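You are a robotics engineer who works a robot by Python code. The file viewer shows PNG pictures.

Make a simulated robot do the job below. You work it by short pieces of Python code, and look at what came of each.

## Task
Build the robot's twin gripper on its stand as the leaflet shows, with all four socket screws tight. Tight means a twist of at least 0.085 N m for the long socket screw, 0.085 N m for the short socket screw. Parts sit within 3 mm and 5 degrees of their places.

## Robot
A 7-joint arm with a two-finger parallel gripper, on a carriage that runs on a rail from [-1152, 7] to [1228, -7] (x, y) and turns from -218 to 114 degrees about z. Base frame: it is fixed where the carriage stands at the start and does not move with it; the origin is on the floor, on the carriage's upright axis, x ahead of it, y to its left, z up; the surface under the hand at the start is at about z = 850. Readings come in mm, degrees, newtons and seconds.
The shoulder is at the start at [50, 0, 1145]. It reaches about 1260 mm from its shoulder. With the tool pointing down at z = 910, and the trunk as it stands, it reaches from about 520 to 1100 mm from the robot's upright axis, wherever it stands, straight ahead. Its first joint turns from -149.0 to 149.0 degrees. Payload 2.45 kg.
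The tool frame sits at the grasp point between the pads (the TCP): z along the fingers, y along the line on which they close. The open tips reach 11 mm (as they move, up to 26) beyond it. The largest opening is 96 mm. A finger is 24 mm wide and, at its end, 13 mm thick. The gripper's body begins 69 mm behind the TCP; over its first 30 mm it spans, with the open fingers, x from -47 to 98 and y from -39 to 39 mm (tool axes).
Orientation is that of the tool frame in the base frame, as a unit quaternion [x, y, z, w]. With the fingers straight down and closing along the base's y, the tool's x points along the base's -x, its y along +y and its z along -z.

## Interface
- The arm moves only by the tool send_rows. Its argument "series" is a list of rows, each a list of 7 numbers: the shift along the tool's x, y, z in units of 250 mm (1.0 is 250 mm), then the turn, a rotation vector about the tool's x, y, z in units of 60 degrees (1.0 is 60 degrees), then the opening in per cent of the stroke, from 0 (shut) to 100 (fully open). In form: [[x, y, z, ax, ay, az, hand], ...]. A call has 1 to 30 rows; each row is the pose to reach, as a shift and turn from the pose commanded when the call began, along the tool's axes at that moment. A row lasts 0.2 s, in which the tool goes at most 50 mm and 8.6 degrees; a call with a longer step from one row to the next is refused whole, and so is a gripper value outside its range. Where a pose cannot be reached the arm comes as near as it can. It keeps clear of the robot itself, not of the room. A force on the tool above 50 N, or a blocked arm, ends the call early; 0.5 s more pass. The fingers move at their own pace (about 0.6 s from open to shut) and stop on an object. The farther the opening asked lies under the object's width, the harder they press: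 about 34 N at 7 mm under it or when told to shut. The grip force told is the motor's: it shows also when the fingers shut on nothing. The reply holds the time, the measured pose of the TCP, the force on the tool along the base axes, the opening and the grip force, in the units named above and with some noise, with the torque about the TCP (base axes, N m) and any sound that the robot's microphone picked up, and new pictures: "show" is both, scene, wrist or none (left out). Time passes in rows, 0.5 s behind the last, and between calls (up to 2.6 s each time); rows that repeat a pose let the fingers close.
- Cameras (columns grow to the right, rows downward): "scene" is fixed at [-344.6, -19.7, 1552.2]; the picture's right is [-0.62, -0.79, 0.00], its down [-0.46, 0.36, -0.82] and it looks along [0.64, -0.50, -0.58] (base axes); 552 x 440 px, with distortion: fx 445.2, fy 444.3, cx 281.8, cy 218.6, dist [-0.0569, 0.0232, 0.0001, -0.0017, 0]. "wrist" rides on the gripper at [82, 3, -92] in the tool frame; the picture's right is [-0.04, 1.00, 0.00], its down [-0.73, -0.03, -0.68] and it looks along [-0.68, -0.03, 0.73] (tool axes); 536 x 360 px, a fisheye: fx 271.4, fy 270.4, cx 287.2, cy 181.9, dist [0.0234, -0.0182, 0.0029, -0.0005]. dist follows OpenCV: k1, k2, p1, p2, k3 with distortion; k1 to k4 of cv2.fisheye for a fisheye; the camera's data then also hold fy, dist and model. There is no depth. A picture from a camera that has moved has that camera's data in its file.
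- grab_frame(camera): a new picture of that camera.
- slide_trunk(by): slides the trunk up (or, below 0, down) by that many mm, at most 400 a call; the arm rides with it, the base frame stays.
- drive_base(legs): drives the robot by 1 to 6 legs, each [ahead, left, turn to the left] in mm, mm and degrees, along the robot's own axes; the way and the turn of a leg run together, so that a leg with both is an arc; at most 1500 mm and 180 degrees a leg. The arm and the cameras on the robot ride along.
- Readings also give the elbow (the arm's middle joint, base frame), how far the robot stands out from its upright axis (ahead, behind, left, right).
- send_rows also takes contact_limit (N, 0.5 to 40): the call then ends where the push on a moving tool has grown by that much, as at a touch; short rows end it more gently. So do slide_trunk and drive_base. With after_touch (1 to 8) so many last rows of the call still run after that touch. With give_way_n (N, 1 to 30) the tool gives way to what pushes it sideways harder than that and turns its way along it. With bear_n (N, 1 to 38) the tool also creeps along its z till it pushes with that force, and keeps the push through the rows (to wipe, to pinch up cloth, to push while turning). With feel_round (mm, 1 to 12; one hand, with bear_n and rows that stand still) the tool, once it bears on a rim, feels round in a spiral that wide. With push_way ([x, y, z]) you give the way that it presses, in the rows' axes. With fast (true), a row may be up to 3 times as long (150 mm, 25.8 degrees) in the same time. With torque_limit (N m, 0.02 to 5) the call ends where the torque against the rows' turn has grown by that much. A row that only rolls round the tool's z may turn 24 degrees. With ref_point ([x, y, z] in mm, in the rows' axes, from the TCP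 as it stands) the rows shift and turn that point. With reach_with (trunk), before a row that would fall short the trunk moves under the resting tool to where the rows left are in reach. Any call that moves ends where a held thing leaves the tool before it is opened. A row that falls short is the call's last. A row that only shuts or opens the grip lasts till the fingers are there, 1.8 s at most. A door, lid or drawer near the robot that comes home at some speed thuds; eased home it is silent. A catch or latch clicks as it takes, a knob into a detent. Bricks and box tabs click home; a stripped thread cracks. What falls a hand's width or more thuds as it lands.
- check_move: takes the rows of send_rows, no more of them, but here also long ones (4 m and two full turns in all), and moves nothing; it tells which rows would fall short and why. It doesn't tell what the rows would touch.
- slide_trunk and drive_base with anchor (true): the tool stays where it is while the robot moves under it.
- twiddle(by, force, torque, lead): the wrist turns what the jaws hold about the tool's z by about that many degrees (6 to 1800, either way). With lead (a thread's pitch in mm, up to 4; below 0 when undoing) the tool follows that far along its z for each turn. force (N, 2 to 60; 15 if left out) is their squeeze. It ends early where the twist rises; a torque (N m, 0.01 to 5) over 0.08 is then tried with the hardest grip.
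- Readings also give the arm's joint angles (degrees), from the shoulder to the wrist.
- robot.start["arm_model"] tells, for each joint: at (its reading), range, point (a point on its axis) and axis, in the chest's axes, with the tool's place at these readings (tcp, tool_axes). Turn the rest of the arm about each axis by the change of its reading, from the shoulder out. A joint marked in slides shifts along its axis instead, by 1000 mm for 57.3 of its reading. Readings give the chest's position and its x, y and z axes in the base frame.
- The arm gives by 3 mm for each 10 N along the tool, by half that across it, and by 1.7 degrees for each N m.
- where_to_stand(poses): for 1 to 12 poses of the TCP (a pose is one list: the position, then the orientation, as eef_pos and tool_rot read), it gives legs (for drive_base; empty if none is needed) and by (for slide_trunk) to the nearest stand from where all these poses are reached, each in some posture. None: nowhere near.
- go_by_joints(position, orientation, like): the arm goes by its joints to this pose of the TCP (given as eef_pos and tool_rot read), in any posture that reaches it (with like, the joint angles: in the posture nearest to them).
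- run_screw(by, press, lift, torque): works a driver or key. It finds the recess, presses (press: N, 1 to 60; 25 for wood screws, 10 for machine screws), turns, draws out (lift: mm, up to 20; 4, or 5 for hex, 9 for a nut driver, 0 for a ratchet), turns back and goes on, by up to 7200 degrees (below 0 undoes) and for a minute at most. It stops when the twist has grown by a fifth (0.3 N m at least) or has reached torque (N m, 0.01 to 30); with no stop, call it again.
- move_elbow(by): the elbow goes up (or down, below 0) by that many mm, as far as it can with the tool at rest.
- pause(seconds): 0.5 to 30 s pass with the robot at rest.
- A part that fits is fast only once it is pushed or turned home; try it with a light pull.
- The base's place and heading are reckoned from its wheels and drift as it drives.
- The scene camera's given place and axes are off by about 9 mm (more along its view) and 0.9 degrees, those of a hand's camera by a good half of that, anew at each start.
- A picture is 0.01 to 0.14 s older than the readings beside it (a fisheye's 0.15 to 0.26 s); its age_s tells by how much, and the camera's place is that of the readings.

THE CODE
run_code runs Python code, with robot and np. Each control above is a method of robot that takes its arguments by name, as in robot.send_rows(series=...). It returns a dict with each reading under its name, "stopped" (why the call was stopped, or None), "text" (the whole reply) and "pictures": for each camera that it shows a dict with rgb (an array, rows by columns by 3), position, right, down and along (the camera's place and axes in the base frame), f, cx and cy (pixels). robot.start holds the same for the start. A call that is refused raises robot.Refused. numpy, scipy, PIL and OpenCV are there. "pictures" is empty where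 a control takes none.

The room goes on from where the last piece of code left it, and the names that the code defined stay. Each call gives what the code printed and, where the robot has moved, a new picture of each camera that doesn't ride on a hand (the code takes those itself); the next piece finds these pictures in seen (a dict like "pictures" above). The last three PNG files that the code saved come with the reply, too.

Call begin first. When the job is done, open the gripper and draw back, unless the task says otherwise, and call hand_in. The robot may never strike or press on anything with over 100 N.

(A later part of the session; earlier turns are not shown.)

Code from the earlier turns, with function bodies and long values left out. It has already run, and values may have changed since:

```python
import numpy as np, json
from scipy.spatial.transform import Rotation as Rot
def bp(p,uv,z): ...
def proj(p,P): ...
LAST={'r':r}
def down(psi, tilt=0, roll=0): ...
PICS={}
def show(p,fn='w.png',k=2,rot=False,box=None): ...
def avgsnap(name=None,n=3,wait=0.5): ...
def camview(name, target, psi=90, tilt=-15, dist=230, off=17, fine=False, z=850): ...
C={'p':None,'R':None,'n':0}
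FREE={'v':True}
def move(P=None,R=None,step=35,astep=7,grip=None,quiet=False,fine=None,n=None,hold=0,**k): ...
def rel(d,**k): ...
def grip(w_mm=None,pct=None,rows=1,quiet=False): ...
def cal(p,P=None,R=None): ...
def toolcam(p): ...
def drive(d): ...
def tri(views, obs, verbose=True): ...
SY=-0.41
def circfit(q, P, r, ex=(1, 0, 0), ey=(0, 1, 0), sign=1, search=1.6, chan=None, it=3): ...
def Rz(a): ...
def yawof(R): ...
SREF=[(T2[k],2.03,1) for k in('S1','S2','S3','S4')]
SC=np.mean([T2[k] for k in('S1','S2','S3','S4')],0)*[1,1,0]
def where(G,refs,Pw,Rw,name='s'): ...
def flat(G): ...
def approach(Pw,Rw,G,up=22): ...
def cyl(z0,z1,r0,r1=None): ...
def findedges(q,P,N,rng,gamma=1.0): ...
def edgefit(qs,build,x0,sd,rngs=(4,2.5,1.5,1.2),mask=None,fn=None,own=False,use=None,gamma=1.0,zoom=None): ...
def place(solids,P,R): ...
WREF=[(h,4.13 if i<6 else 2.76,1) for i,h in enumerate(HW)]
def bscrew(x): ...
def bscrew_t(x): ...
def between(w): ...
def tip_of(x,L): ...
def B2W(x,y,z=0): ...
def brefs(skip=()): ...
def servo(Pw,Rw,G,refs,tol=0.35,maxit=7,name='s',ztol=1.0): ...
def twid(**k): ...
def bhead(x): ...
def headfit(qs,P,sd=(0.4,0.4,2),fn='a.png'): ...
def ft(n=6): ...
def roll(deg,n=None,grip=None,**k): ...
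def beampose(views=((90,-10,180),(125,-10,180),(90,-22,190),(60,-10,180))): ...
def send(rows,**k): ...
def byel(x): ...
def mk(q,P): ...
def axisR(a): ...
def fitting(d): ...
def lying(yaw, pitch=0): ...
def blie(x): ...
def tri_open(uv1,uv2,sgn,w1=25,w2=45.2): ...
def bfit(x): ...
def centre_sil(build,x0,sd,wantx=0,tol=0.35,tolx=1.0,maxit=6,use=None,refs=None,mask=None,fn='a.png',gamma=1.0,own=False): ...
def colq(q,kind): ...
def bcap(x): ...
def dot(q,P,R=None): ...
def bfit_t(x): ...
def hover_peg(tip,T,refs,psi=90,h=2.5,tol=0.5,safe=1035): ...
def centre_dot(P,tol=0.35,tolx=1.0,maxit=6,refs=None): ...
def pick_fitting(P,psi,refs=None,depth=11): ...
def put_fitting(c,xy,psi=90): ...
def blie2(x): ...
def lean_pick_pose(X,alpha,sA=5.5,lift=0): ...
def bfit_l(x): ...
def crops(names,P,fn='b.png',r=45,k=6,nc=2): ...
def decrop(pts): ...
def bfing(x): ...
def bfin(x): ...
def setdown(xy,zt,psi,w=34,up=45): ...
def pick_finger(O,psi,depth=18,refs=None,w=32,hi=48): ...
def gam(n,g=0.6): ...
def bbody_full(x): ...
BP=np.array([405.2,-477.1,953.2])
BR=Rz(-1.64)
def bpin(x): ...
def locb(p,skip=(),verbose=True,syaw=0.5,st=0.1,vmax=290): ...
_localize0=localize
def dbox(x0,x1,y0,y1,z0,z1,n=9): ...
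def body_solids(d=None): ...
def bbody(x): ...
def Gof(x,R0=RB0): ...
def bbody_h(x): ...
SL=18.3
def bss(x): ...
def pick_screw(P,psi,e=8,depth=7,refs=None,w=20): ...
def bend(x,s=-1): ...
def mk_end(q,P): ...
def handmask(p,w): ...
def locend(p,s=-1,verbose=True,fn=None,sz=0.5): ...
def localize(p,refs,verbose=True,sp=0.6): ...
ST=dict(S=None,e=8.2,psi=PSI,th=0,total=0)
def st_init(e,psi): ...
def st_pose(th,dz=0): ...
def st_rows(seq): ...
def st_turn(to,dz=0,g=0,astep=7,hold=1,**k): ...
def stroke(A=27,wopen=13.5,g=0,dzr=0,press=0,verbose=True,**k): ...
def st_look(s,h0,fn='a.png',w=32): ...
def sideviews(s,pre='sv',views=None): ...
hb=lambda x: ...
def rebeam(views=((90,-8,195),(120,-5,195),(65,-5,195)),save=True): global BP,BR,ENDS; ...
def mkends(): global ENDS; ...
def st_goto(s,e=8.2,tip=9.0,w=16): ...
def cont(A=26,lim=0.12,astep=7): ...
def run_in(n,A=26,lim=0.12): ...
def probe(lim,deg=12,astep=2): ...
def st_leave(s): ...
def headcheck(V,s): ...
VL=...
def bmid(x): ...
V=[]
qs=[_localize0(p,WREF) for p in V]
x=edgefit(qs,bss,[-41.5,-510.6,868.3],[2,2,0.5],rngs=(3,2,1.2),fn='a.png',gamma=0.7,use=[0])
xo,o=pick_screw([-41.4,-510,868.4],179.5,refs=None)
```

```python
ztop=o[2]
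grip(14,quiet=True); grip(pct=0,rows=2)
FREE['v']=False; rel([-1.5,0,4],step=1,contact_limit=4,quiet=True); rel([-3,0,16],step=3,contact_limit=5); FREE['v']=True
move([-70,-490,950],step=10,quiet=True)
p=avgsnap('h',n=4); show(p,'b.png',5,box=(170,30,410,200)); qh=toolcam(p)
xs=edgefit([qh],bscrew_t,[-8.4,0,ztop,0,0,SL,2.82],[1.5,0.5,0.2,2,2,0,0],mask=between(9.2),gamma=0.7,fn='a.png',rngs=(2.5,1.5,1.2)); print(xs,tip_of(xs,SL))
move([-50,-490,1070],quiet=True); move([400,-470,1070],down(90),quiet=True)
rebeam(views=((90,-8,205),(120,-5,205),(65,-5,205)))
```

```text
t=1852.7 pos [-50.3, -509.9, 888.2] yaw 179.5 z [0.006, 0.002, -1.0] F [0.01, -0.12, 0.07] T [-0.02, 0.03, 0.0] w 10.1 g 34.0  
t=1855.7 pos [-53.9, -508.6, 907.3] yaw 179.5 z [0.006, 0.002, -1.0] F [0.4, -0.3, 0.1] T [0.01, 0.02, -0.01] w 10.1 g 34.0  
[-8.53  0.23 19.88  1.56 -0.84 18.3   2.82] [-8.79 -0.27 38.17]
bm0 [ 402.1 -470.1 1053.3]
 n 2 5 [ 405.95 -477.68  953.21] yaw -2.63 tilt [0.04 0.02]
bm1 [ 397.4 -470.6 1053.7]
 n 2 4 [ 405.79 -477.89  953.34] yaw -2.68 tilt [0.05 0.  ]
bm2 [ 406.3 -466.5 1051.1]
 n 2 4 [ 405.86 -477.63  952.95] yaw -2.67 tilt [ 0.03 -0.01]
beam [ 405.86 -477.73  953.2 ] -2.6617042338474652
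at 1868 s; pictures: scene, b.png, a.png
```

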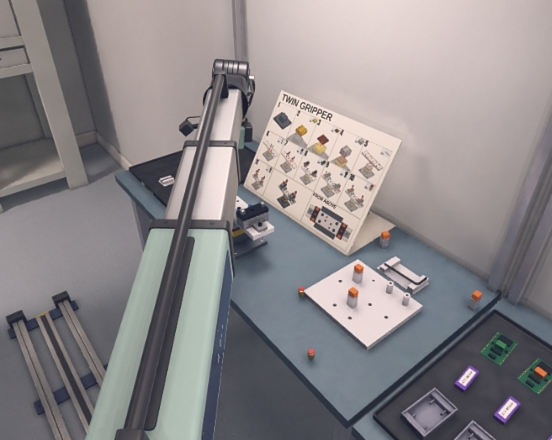

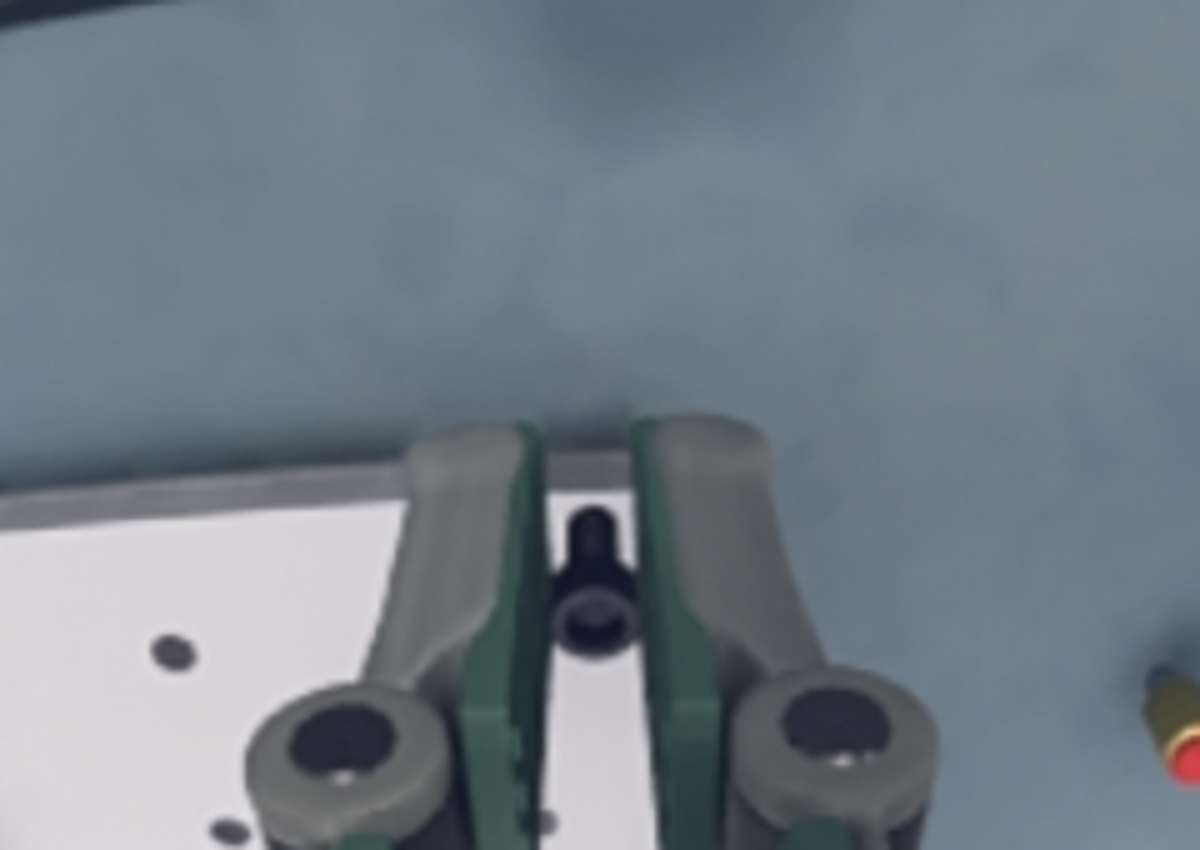

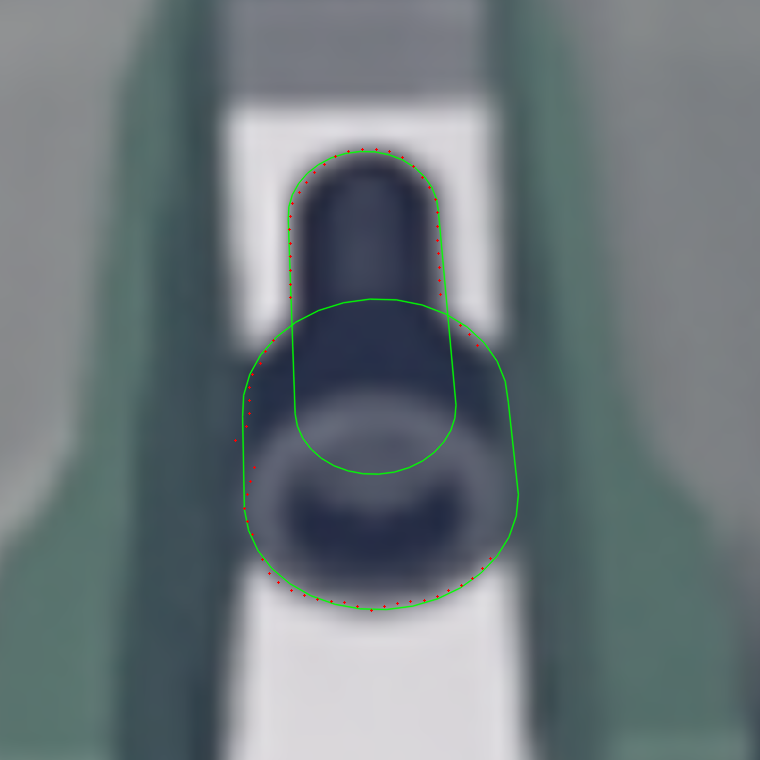

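```python
move([290,-480,1075],down(30),quiet=True); r=drive(240)
PSI=yawof(BR); TIP=np.array([-8.55,-0.2,38.15]); Gs=(TIP,down(PSI).inv()); TH_=B2W(106.6,0,7.4); E0=B2W(106.7,0,0)
approach(TH_+[0,0,12],Rot.identity(),Gs,up=35)
p=avgsnap('s'); q=locend(p,1,fn='a.png'); c,r_,e=circfit(q,TH_,3.45); print(BR.inv().apply(c-BP),r_,e)
FREE['v']=False; rel([0,0,-8],step=2,contact_limit=3,quiet=True)
q,e=servo(TH_+[0,0,3],Rot.identity(),Gs,1,tol=0.35)
show(PICS['s'],'b.png',5,box=(170,30,410,200))
```

```text
t=1871.9 pos [526.4, -478.4, 1075.4] yaw 30.0 z [0.001, -0.002, -1.0] F [-0.1, 0.6, 0.8] T [0.02, 0.0, -0.02] w 10.1 g 34.2  
[-4.2, -3.4, 0.1] [-5.0, 1.1, 1154.3]
t=1877.3 pos [520.9, -483.2, 1010.0] yaw -2.9 z [-0.002, 0.0, -1.0] F [-0.9, 0.0, 0.2] T [-0.01, -0.03, 0.0] w 10.1 g 34.0  
 locend [ 0.39  0.27  0.11 -0.09]
[106.03   0.24   7.4 ] 3.6212640230349296 0.10221983739437523
 err [-0.41 -0.68 -0.21] [-0.05 -0.12  0.15] n 1
 err [ 0.23  0.07 -0.12] [ 0.02 -0.1   0.01] n 1
at 1881 s; pictures: scene, a.png, b.png
```

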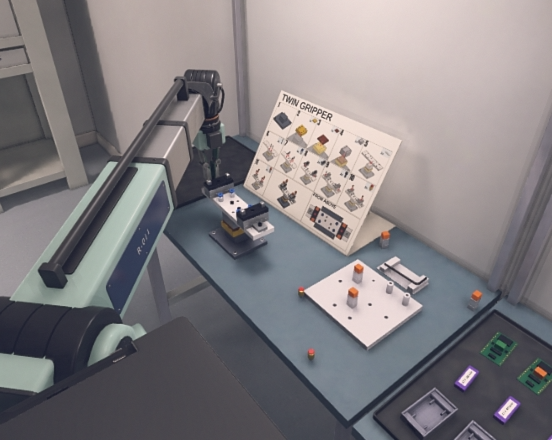

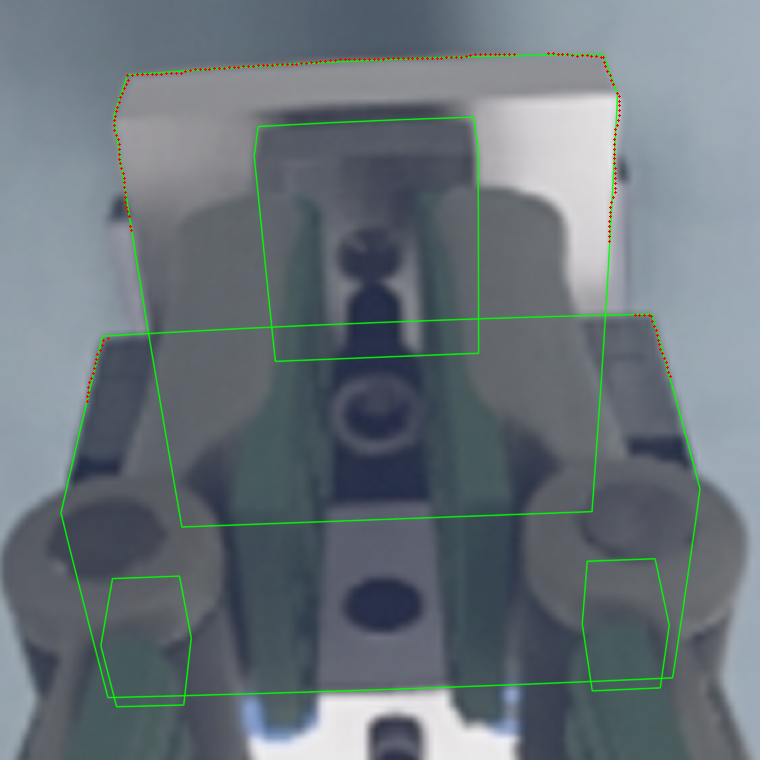

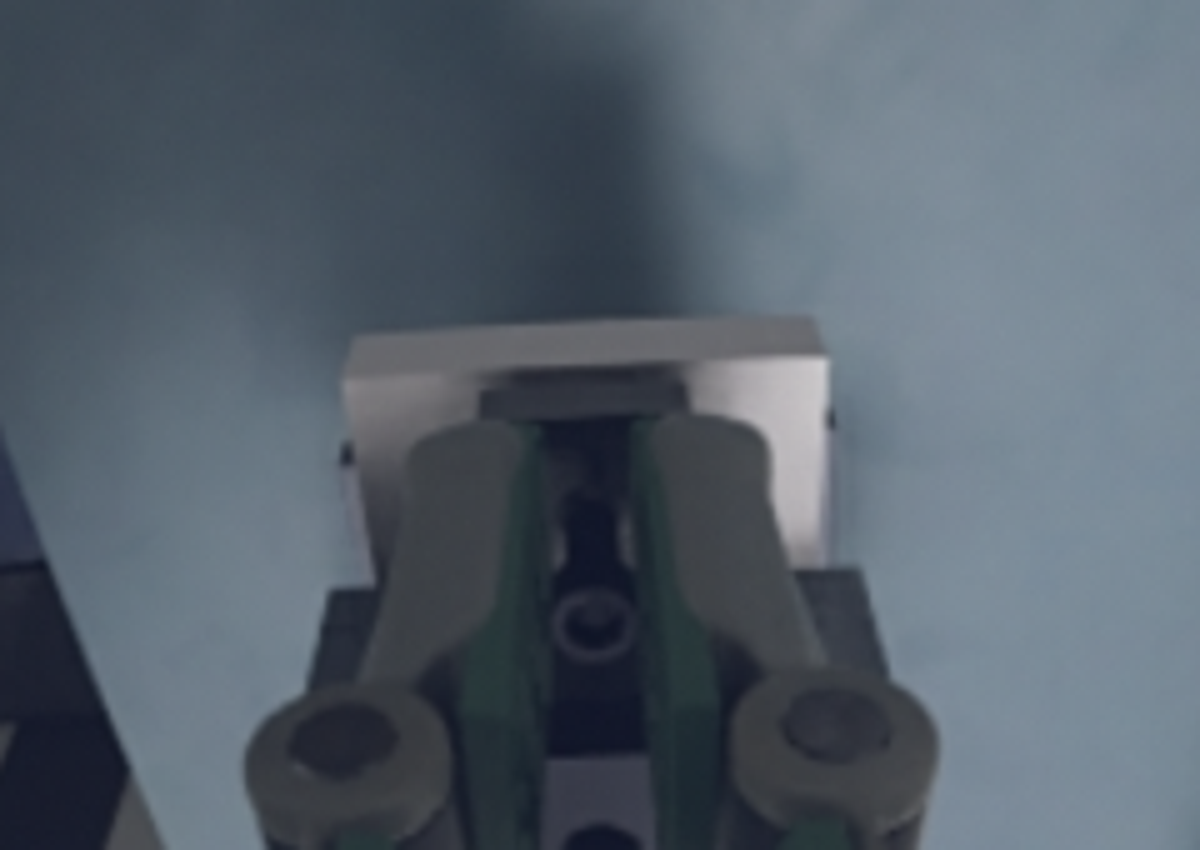

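```python
FREE['v']=False
r=rel([0,0,-12.5],step=0.7,contact_limit=2)
d=where(Gs,1,E0,Rot.identity())
if d[2]<0.5:
    for i in range(4):
        F,T=ft(2); print(LAST['r']['eef_pos'],F,T)
        if F[2]>1.2: break
        r=rel([0,0,-0.5],step=0.25,quiet=True,contact_limit=4)
    d=where(Gs,1,E0,Rot.identity())
show(PICS['s'],'b.png',5,box=(170,30,410,200))
```

```text
t=1884.5 pos [521.2, -482.9, 991.5] yaw -2.9 z [-0.002, 0.0, -1.0] F [-1.0, 0.6, 0.2] T [0.01, 0.04, -0.03] w 10.1 g 34.0 STOP:stopped in row 17: touch 
 locend [ 0.28 -0.41 -0.72 -0.16]
 part-target [-0.2   0.14  0.02] rot [-0.03  0.13 -0.07] F [-0.1, 0.28, -0.21] T [-0.03, 0.07, 0.04]
[521.2, -482.9, 991.5] [-0.31  0.13 -0.09] [0.02 0.02 0.01]
[520.9, -482.4, 989.8] [-1.47  0.57 -1.58] [ 0.01  0.01 -0.02]
[520.9, -482.5, 989.8] [-1.52  0.3  -1.5 ] [ 0.03  0.03 -0.  ]
[520.9, -482.5, 989.8] [-0.61  0.34 -0.02] [-0.01  0.03 -0.02]
 locend [ 1.15 -0.46 -0.08 -0.13]
 part-target [-0.54  0.3  -1.4 ] rot [-0.03  0.14 -0.07] F [0.05, 0.31, -0.12] T [0.03, 0.05, 0.03]
at 1892 s; pictures: scene, b.png
```

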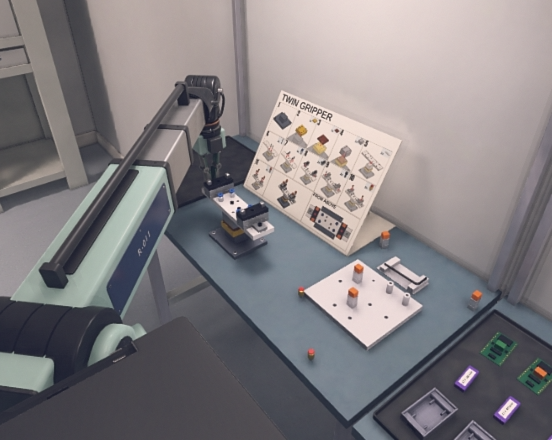

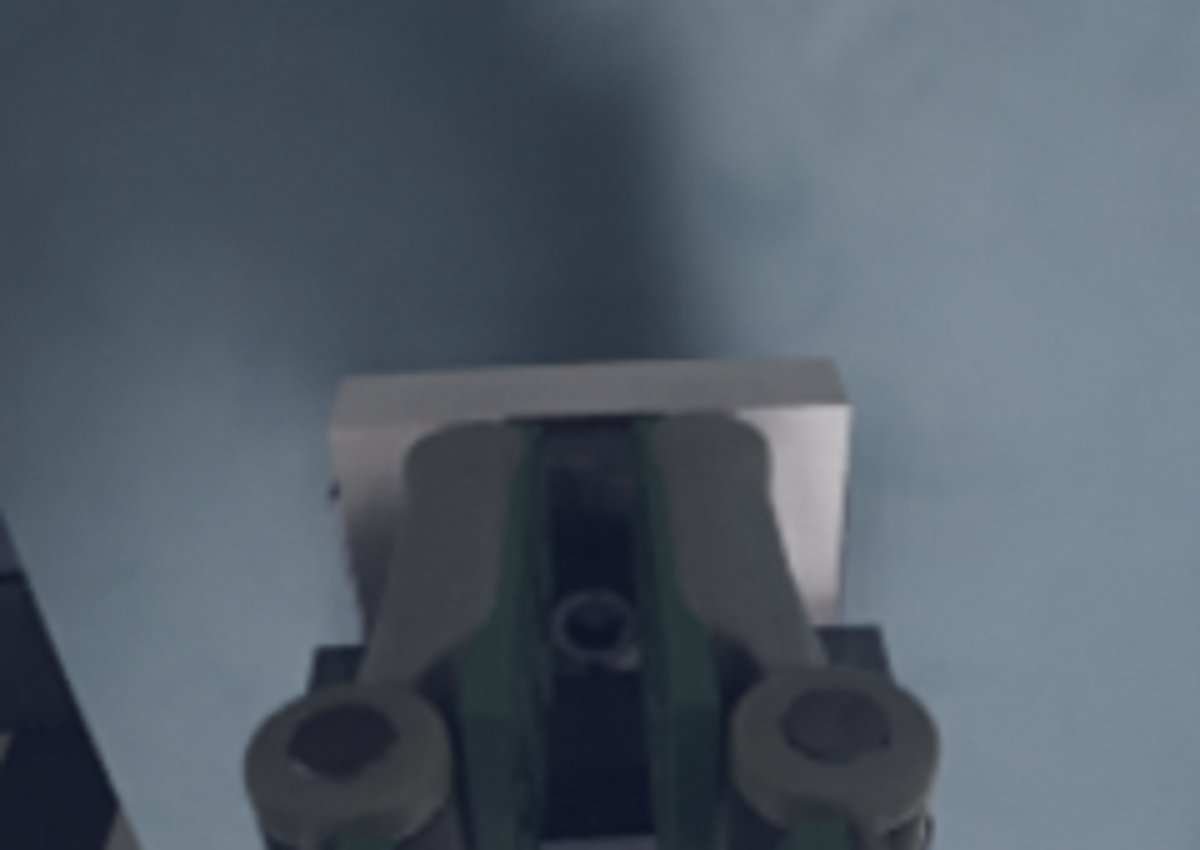

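```python
r=rel([0,0,-0.5],step=0.25,quiet=True,contact_limit=4); print(ft(2))
st_init(8.5,PSI)
r=st_turn(-26,dz=-0.1,hold=2,astep=5); ST['total']=26; print(r['eef_pos'],r['mean force'],r['joint angles'])
for i in range(8):
    r=stroke(A=26,dzr=0.55+(0.5 if i==0 else 0),press=0.4)
    if np.abs(r['mean force']).max()>7: break
x,q=st_look(1,15.8)
```

```text
(array([ 0.32, -0.01,  2.38]), array([-0.01,  0.01,  0.01]))
[520.1, -486.7, 990.0] [0.86, 1.05, 2.23] [46.0, 94.3, 6.3, 6.3, 0.0, -94.3, 162.6]
tot   78 th -26 [519.4, -485.4, 991.3] F [2.09, 0.39, 2.6] T [-0.01, 0.01, 0.0] w 9.7 None
tot  130 th -26 [517.9, -487.1, 989.1] F [0.24, -0.64, 0.35] T [0.01, -0.04, 0.05] w 9.7 None
tot  182 th -26 [519.3, -486.4, 989.8] F [-1.55, 1.56, 0.99] T [-0.01, 0.01, 0.04] w 9.6 None
tot  234 th -26 [520.3, -487.9, 989.9] F [2.31, 0.13, 0.34] T [0.0, 0.01, -0.05] w 10.0 None
tot  286 th -26 [519.2, -487.0, 990.4] F [2.6, 0.74, 0.37] T [0.0, -0.05, -0.01] w 9.4 None
tot  338 th -26 [519.2, -487.3, 989.5] F [0.83, -0.74, 2.44] T [0.0, 0.02, 0.02] w 9.9 None
tot  390 th -26 [519.3, -486.9, 990.0] F [-1.13, 1.01, -0.03] T [0.03, 0.0, -0.02] w 10.0 None
tot  442 th -26 [519.7, -485.4, 990.4] F [-0.95, 0.0, 0.78] T [0.0, -0.04, 0.02] w 9.8 None
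 locend [ 0.03 -0.4  -0.44 -0.19]
 head [106.71  -0.23  16.16] pivot/tips [105.7   -0.28   9.23]
at 1943 s; pictures: scene, a.png
```

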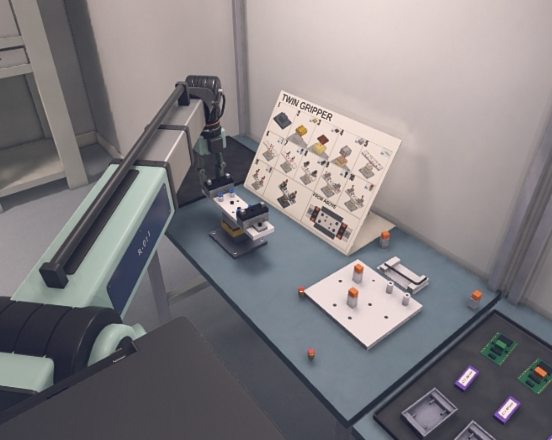

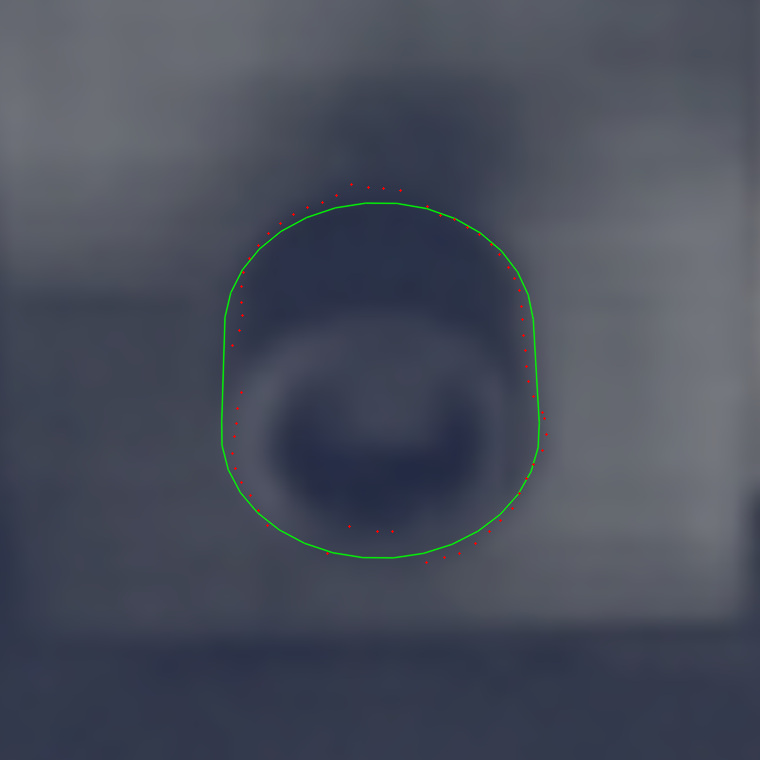

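```python
grip(13.5,quiet=True); ST['S']+=[0.5,0,0]
print(run_in(14,A=26))
x,q=st_look(1,14.2)
```

```text
tot  494 th -26 [519.2, -486.6, 988.2] F [-0.99, 0.75, 0.36] T [-0.01, 0.01, -0.01] w 9.8 None
tot  546 th -26 [519.8, -486.9, 988.8] F [0.96, -0.5, -0.08] T [-0.02, 0.01, 0.01] w 9.8 None
tot  598 th -26 [519.7, -488.1, 988.6] F [0.0, 1.13, 0.03] T [-0.03, 0.04, 0.0] w 9.9 None
tot  650 th -26 [518.8, -489.5, 989.7] F [0.99, -0.2, 0.33] T [-0.01, -0.01, 0.02] w 10.3 None
tot  702 th -26 [518.3, -486.7, 988.6] F [-2.05, 0.98, -0.36] T [-0.03, 0.02, -0.01] w 9.5 None
tot  754 th -26 [519.4, -485.9, 989.0] F [-2.03, 0.9, -0.03] T [-0.01, -0.03, 0.0] w 9.6 None
tot  806 th -26 [517.8, -485.6, 989.6] F [-2.13, 1.62, 0.11] T [-0.02, -0.02, 0.02] w 9.1 None
tot  858 th -26 [518.7, -487.1, 989.1] F [1.85, -0.15, 0.43] T [0.0, 0.0, 0.0] w 9.1 None
tot  910 th -26 [519.1, -485.6, 990.0] F [-0.15, 0.83, 1.3] T [0.03, -0.01, 0.01] w 9.7 None
tot  962 th -26 [518.5, -487.2, 989.7] F [0.12, 0.35, 0.42] T [0.0, -0.02, 0.02] w 9.5 None
tot 1014 th -26 [518.5, -486.4, 989.1] F [1.73, 0.4, -0.45] T [-0.03, -0.02, -0.03] w 10.1 None
tot 1066 th -26 [518.6, -486.5, 989.7] F [0.44, 0.4, 0.32] T [-0.02, -0.01, -0.01] w 10.1 None
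tot 1118 th -26 [519.0, -486.8, 989.0] F [2.38, 0.6, 0.65] T [0.02, -0.02, 0.01] w 9.9 None
tot 1170 th -26 [517.8, -487.4, 987.7] F [1.86, 0.63, -0.02] T [0.01, -0.02, 0.06] w 9.0 None
None
 locend [-0.7  -0.97 -1.69 -0.7 ]
 head [106.71  -0.13  14.42] pivot/tips [105.22   0.07   9.85]
at 2024 s; pictures: scene, a.png
```

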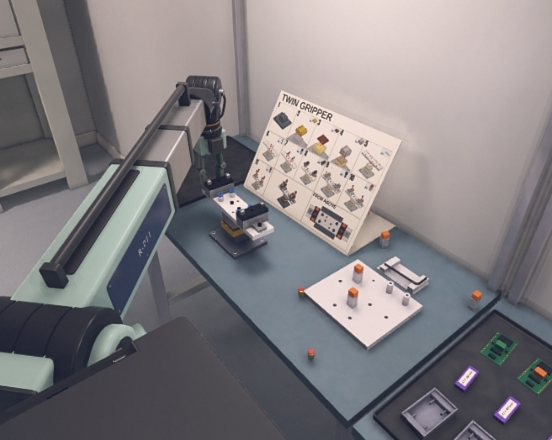

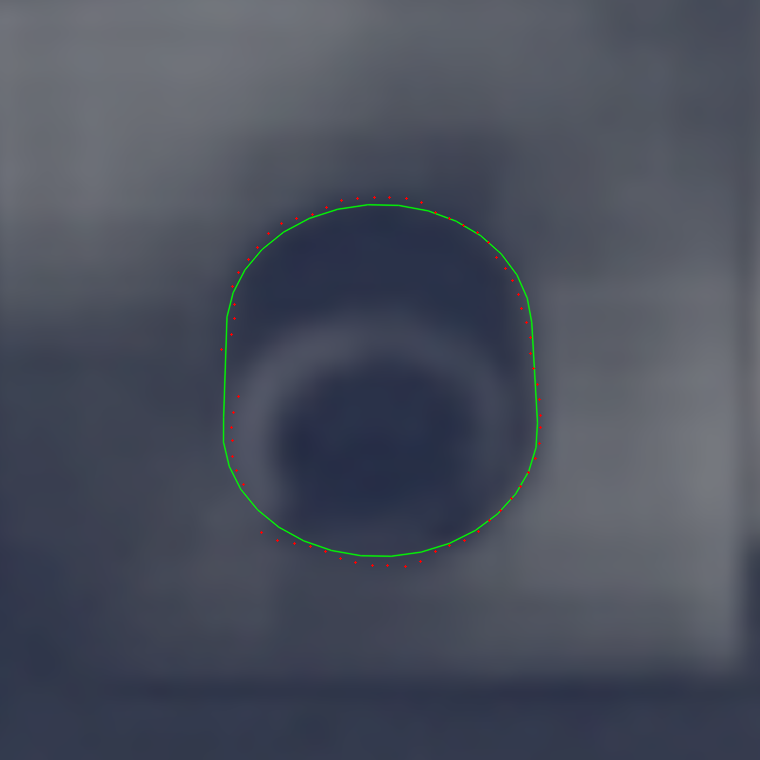

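```python
tot2=ST['total']
st_leave(1)
move([480,-470,1070],down(60),quiet=True)
r=drive(-200)
rebeam()
move([405,-380,1060],down(90,20),quiet=True)
VS=[camview('sd0',(405,-455,905),psi=90,tilt=45,dist=235,off=14),camview('sd1',(405,-455,905),psi=115,tilt=40,dist=245,off=14),camview('sd2',(405,-455,905),psi=65,tilt=40,dist=245,off=14)]
crops([gam('sd%d'%i,0.7) for i in range(3)],(405,-455,905),r=80,k=4)
```

```text
t=2034.8 pos [278.4, -467.9, 1068.4] yaw 60.2 z [0.003, -0.001, -1.0] F [-0.7, 0.8, 0.4] T [-0.01, 0.01, 0.01] w 79.5 g 0.0  
[-203.2, 0.5, 0.1] [-203.5, 2.1, 1154.2]
bm0 [ 402.7 -475.3 1044.4]
 n 2 6 [ 405.7  -477.53  952.74] yaw -3.14 tilt [0.06 0.03]
bm1 [ 398.7 -473.6 1044.5]
 n 3 6 [ 405.21 -477.56  953.  ] yaw -3.24 tilt [0.05 0.04]
bm2 [ 405.6 -471.7 1045.5]
 n 2 6 [ 405.65 -477.62  953.02] yaw -3.16 tilt [0.06 0.03]
beam [ 405.52 -477.57  953.2 ] -3.1802050330340905
sd0 [ 401.  -351.1  962.2]
sd1 [ 359.  -360.   975.7]
sd2 [ 446.8 -355.5  976.8]
at 2050 s; pictures: scene, b.png
```

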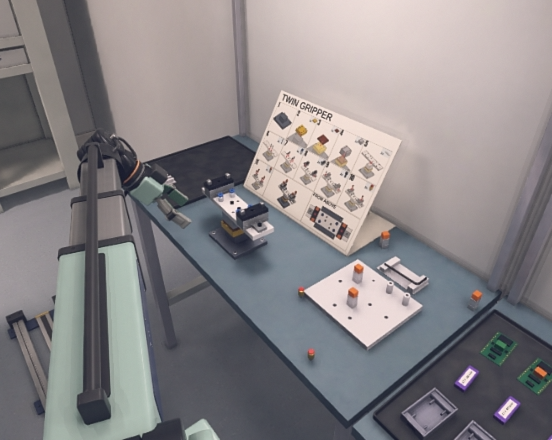

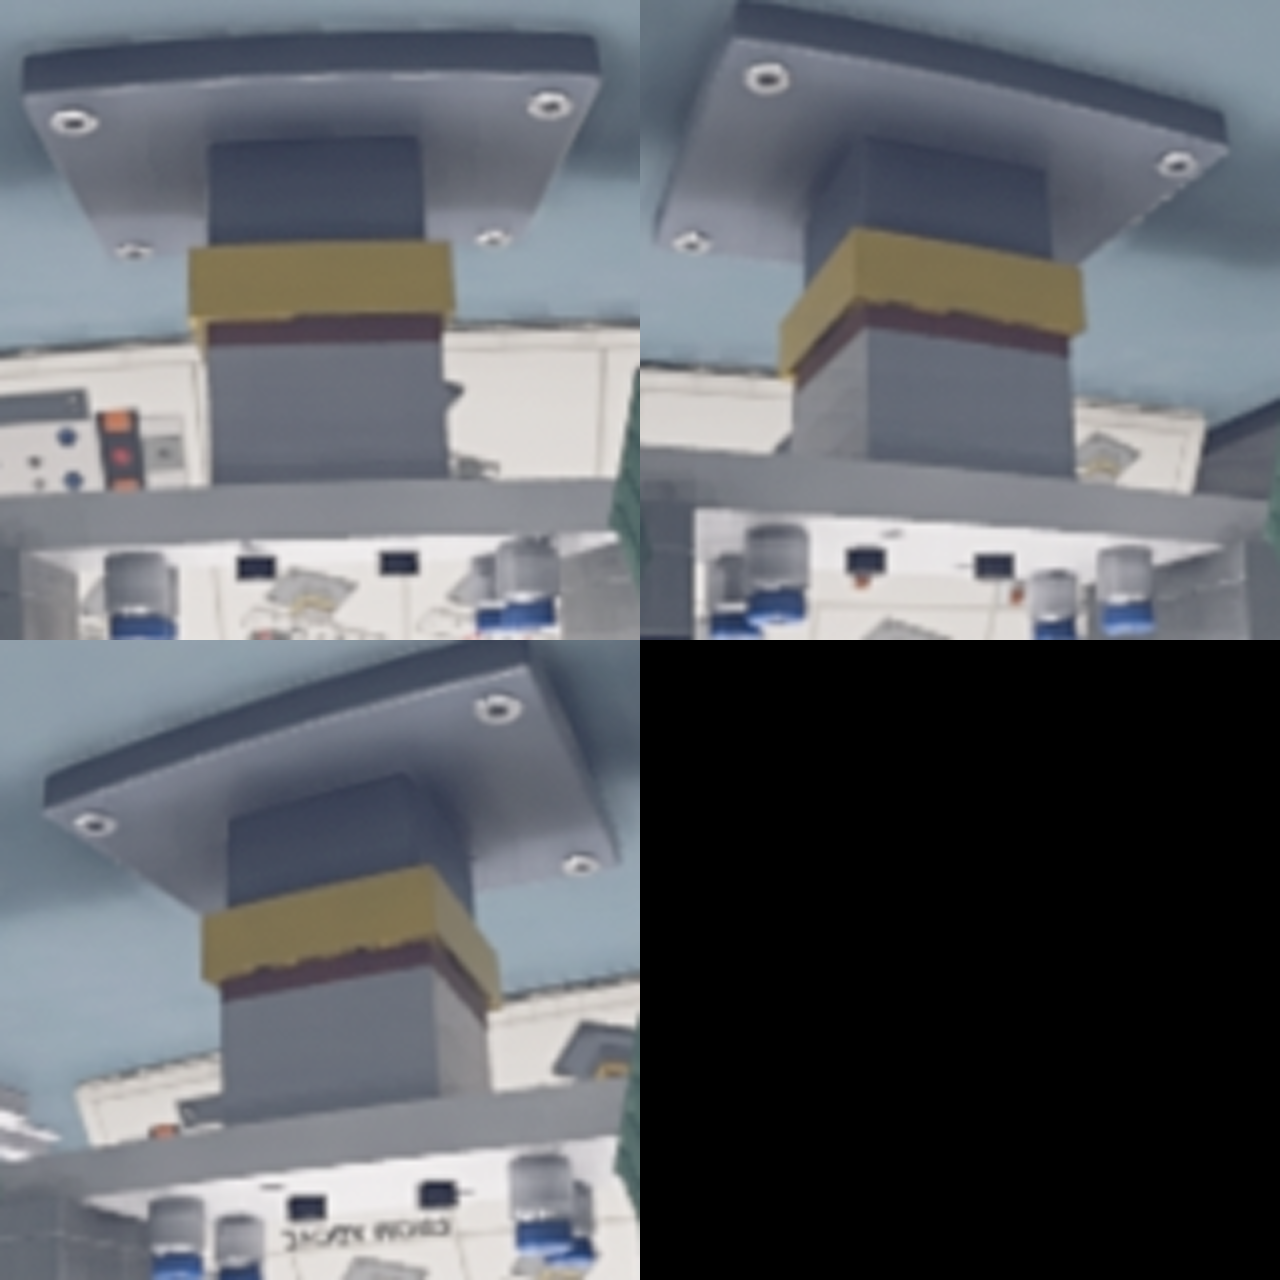

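```python
obs={'cL':decrop([(211,144),(868,138),(230,820)]),'cR':decrop([(420,137),(1045,168),(408,773)]),
'yLb':decrop([(190,247),(856,228),(202,915)]),'yRb':decrop([(450,242),(1082,267),(431,865)]),
'yLt':decrop([(190,318),(855,298),(203,978)]),'yRt':decrop([(456,311),(1086,331),(435,934)]),
'gL':decrop([(207,348),(869,328),(221,1001)]),'gR':decrop([(443,342),(1069,357),(435,965)]),
's1':decrop([(73,123),(767,78),(94,825)]),'s2':decrop([(549,105),(1177,165),(497,709)])}
t=tri(VS,obs)
for a,b in (('cL','cR'),('yLb','yRb'),('yLt','yRt'),('gL','gR'),('s1','s2')):
    d=t[b]-t[a]; print(a,'len %.1f yaw %.2f'%(np.linalg.norm(d),np.degrees(np.arctan2(d[1],d[0]))),(t[a]+t[b])/2)
qs=[_localize0(p,SREF) for p in VS]
def bstack(x):
    return [S for k,(z0,z1,hx,hy) in enumerate(LAY) for S in place([dbox(-hx,hx,-hy,hy,z0,z1)],[SC[0]+x[3*k],SC[1]+x[3*k+1],0],Rz(SY+x[3*k+2]))]
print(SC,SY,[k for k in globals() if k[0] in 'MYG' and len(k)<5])
```

```text
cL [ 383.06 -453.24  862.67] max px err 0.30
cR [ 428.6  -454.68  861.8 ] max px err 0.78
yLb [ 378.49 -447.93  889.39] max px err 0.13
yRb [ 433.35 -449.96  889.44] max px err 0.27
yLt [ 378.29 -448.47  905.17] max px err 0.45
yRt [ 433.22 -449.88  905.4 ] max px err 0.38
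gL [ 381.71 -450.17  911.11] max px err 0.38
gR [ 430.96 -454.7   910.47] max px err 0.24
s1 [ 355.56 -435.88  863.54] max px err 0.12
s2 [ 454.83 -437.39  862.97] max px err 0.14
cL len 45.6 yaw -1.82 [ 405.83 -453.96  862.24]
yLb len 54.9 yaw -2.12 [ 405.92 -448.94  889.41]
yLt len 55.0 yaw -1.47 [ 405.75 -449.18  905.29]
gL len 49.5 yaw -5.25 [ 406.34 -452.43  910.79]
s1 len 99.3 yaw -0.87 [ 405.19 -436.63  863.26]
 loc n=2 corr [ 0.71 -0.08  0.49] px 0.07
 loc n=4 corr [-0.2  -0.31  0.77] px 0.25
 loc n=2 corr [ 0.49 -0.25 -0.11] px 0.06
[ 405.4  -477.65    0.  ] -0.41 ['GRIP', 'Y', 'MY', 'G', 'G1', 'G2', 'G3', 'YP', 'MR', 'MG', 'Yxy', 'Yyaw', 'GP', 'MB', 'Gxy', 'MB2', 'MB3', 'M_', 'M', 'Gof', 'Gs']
at 2050 s; pictures: none, as the robot has not moved
```

```python
def edgeline(q,x0,x1,y,z,rng=4,yaw=-1.5,gamma=0.7):
    c=np.array([405.4,y,z]); 
    for rg in (rng,1.5,1.2):
        t_=np.linspace(x0,x1,40); W=c+np.outer(t_,[np.cos(np.radians(yaw)),np.sin(np.radians(yaw)),0]); U=proj(q,W); T_=np.gradient(U,axis=0); T_/=np.linalg.norm(T_,axis=1)[:,None]; N=np.c_[-T_[:,1],T_[:,0]]
        E,w=findedges(q,U,N,rg,gamma); X=bp(q,E,z); wt=(w>0.02)*1.
        for j in range(4):
            A=np.c_[X[:,0]-405.4,np.ones(40)]; k,*_=np.linalg.lstsq(A*wt[:,None],X[:,1]*wt,rcond=None); e=X[:,1]-A@k; wt=(w>0.02)/np.sqrt(1+(e/0.15)**2)
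        yaw=np.degrees(np.arctan(k[0])); c[1]=k[1]
    return yaw,c[1],np.median(np.abs(e))
def layers(views=((90,18,200),(110,15,205),(70,15,205))):
    V=[camview('sd%d'%i,(405,-450,915),psi=ps,tilt=ti,dist=di,off=14) for i,(ps,ti,di) in enumerate(views)]
    for p in V:
        q=_localize0(p,SREF,False)
        for nm,a in (('base',(-50,50,-427.7,850)),('col',(-20,20,-454.7,862)),('yel_b',(-24,24,-450,889.4)),('yel_t',(-24,24,-450,905.3)),('grey_b',(-21,21,-453,910.7)),('beam_t',(-30,30,BP[1]+28,953.2))):
            print(nm,'%.2f y %.1f (%.2f)'%edgeline(q,*a,yaw=(SY if nm in('base','col') else yawof(BR))),end=' | ')
        print()
    crops([gam('sd%d'%i,0.7) for i in range(len(V))],(405,-450,905),r=80,k=4)
move([430,-380,1040],down(80,25),quiet=True)
layers()
```

```text
sd0 [ 400.6 -412.   991.5]
sd1 [ 389.  -413.1  993.9]
sd2 [ 415.9 -413.9  994.9]
base -0.31 y -428.5 (0.09) | col -0.37 y -454.4 (0.16) | yel_b -1.49 y -449.5 (0.07) | yel_t -1.41 y -449.6 (0.14) | grey_b -3.26 y -453.1 (0.04) | beam_t -2.43 y -448.9 (0.09) | 
base -0.34 y -428.3 (0.09) | col -1.91 y -454.5 (0.25) | yel_b -0.65 y -449.4 (0.10) | yel_t -0.45 y -449.6 (0.09) | grey_b -2.02 y -452.9 (0.10) | beam_t -1.82 y -448.7 (0.12) | 
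base -0.28 y -428.6 (0.06) | col 0.06 y -454.5 (0.10) | yel_b -0.16 y -449.6 (0.07) | yel_t -4.69 y -451.5 (0.58) | grey_b -1.58 y -453.1 (0.13) | beam_t -1.66 y -449.1 (0.14) |
at 2057 s; pictures: scene, b.png
```

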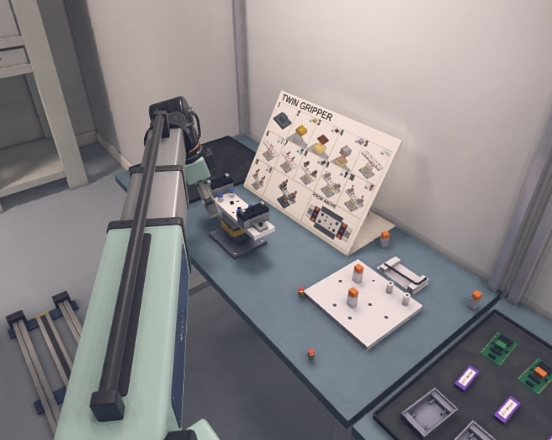

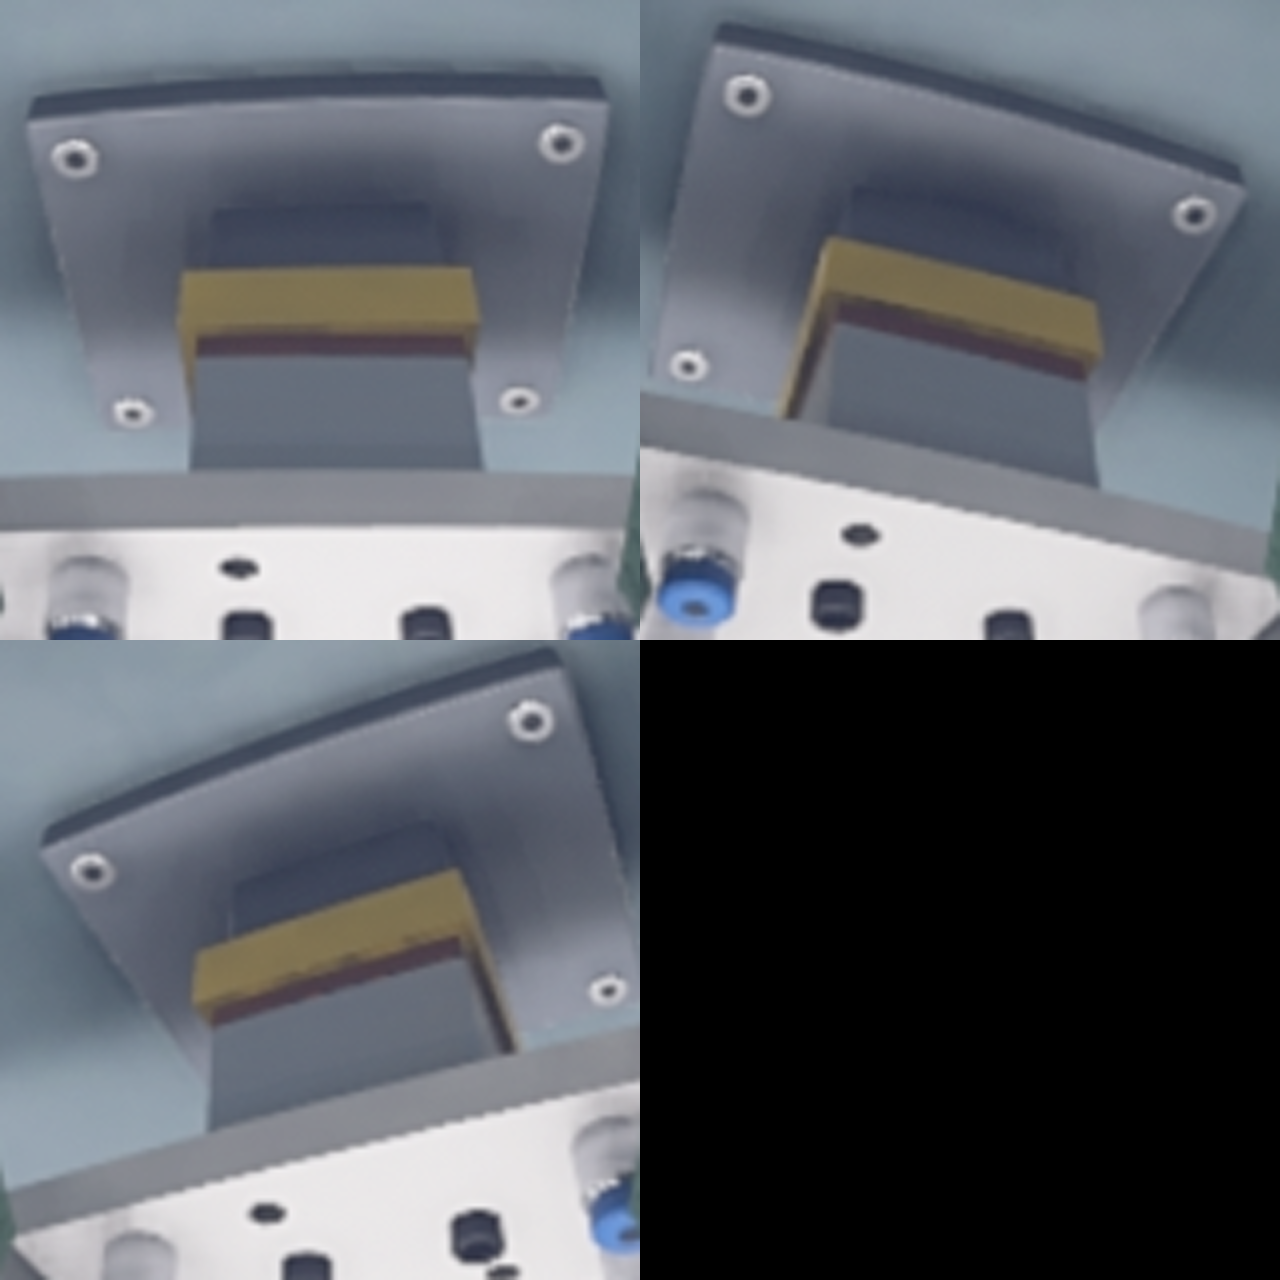

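```python
for i in range(3):
    q=cal(PICS['sd%d'%i]); pts=np.array([q['P']+q['Rt'].apply([x_,y_,z_]) for x_ in(-12,12) for y_ in(-54,-40,40,54) for z_ in(18,0)])
    L=BR.inv().apply(pts-BP); d=np.linalg.norm(np.maximum(np.c_[np.abs(np.abs(L[:,0])-77.4)-14.8,np.abs(L[:,1])-34,L[:,2]-33.2],0),axis=1); print(i,d.min().round(1),L[d.argmin()])
print(LAST['r']['wrist_force'])
rel([0,25,20],step=6,quiet=True); move([405,-440,1060],down(90),quiet=True)
rebeam()
for i in range(3):
    p=PICS['bm%d'%i]; q=locb(p,skip=('E+','E-'),verbose=False)
    for s in(-1,1):
        x=edgefit([q],bbody,[*B2W(s*77.4,0,0.15),yawof(BR)+(180 if s<0 else 0)],[1,1,0.2,1],rngs=(2,1.5,1.2),gamma=0.7,mask=lambda q,P:handmask(p,80)[np.round(P[:,1]).astype(int).clip(0,359),np.round(P[:,0]).astype(int).clip(0,535)]==0 if False else P[:,1]<125); print(s,BR.inv().apply(x[:3]-BP),round(x[3]-yawof(BR)-(180 if s<0 else 0),2))
show(PICS['bm0'],'b.png',3)
```

```text
0 11.8 [-59.86  45.48  24.6 ]
1 0.2 [-62.42  26.12  26.9 ]
2 7.5 [55.11 33.08 27.69]
[-0.2, -0.7, -0.1]
bm0 [ 401.1 -474.5 1044.2]
 n 2 6 [ 405.38 -477.56  952.85] yaw -1.86 tilt [0.02 0.  ]
bm1 [ 399.5 -474.5 1044.7]
 n 2 6 [ 405.06 -477.58  953.32] yaw -1.87 tilt [0.02 0.03]
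bm2 [ 404.9 -471.2 1045.9]
 n 2 6 [ 405.33 -477.4   953.16] yaw -1.85 tilt [0.03 0.02]
beam [ 405.26 -477.51  953.2 ] -1.8601392539440444
-1 [-78.51  -0.16  -1.73] 0.23
1 [78.28 -0.01 -1.3 ] -0.41
-1 [-78.    -0.14  -0.89] -0.01
1 [77.77  0.37  0.16] -0.23
-1 [-77.72   0.09   0.15] 0.07
1 [77.8   0.02 -0.04] 0.06
at 2066 s; pictures: scene, b.png
```

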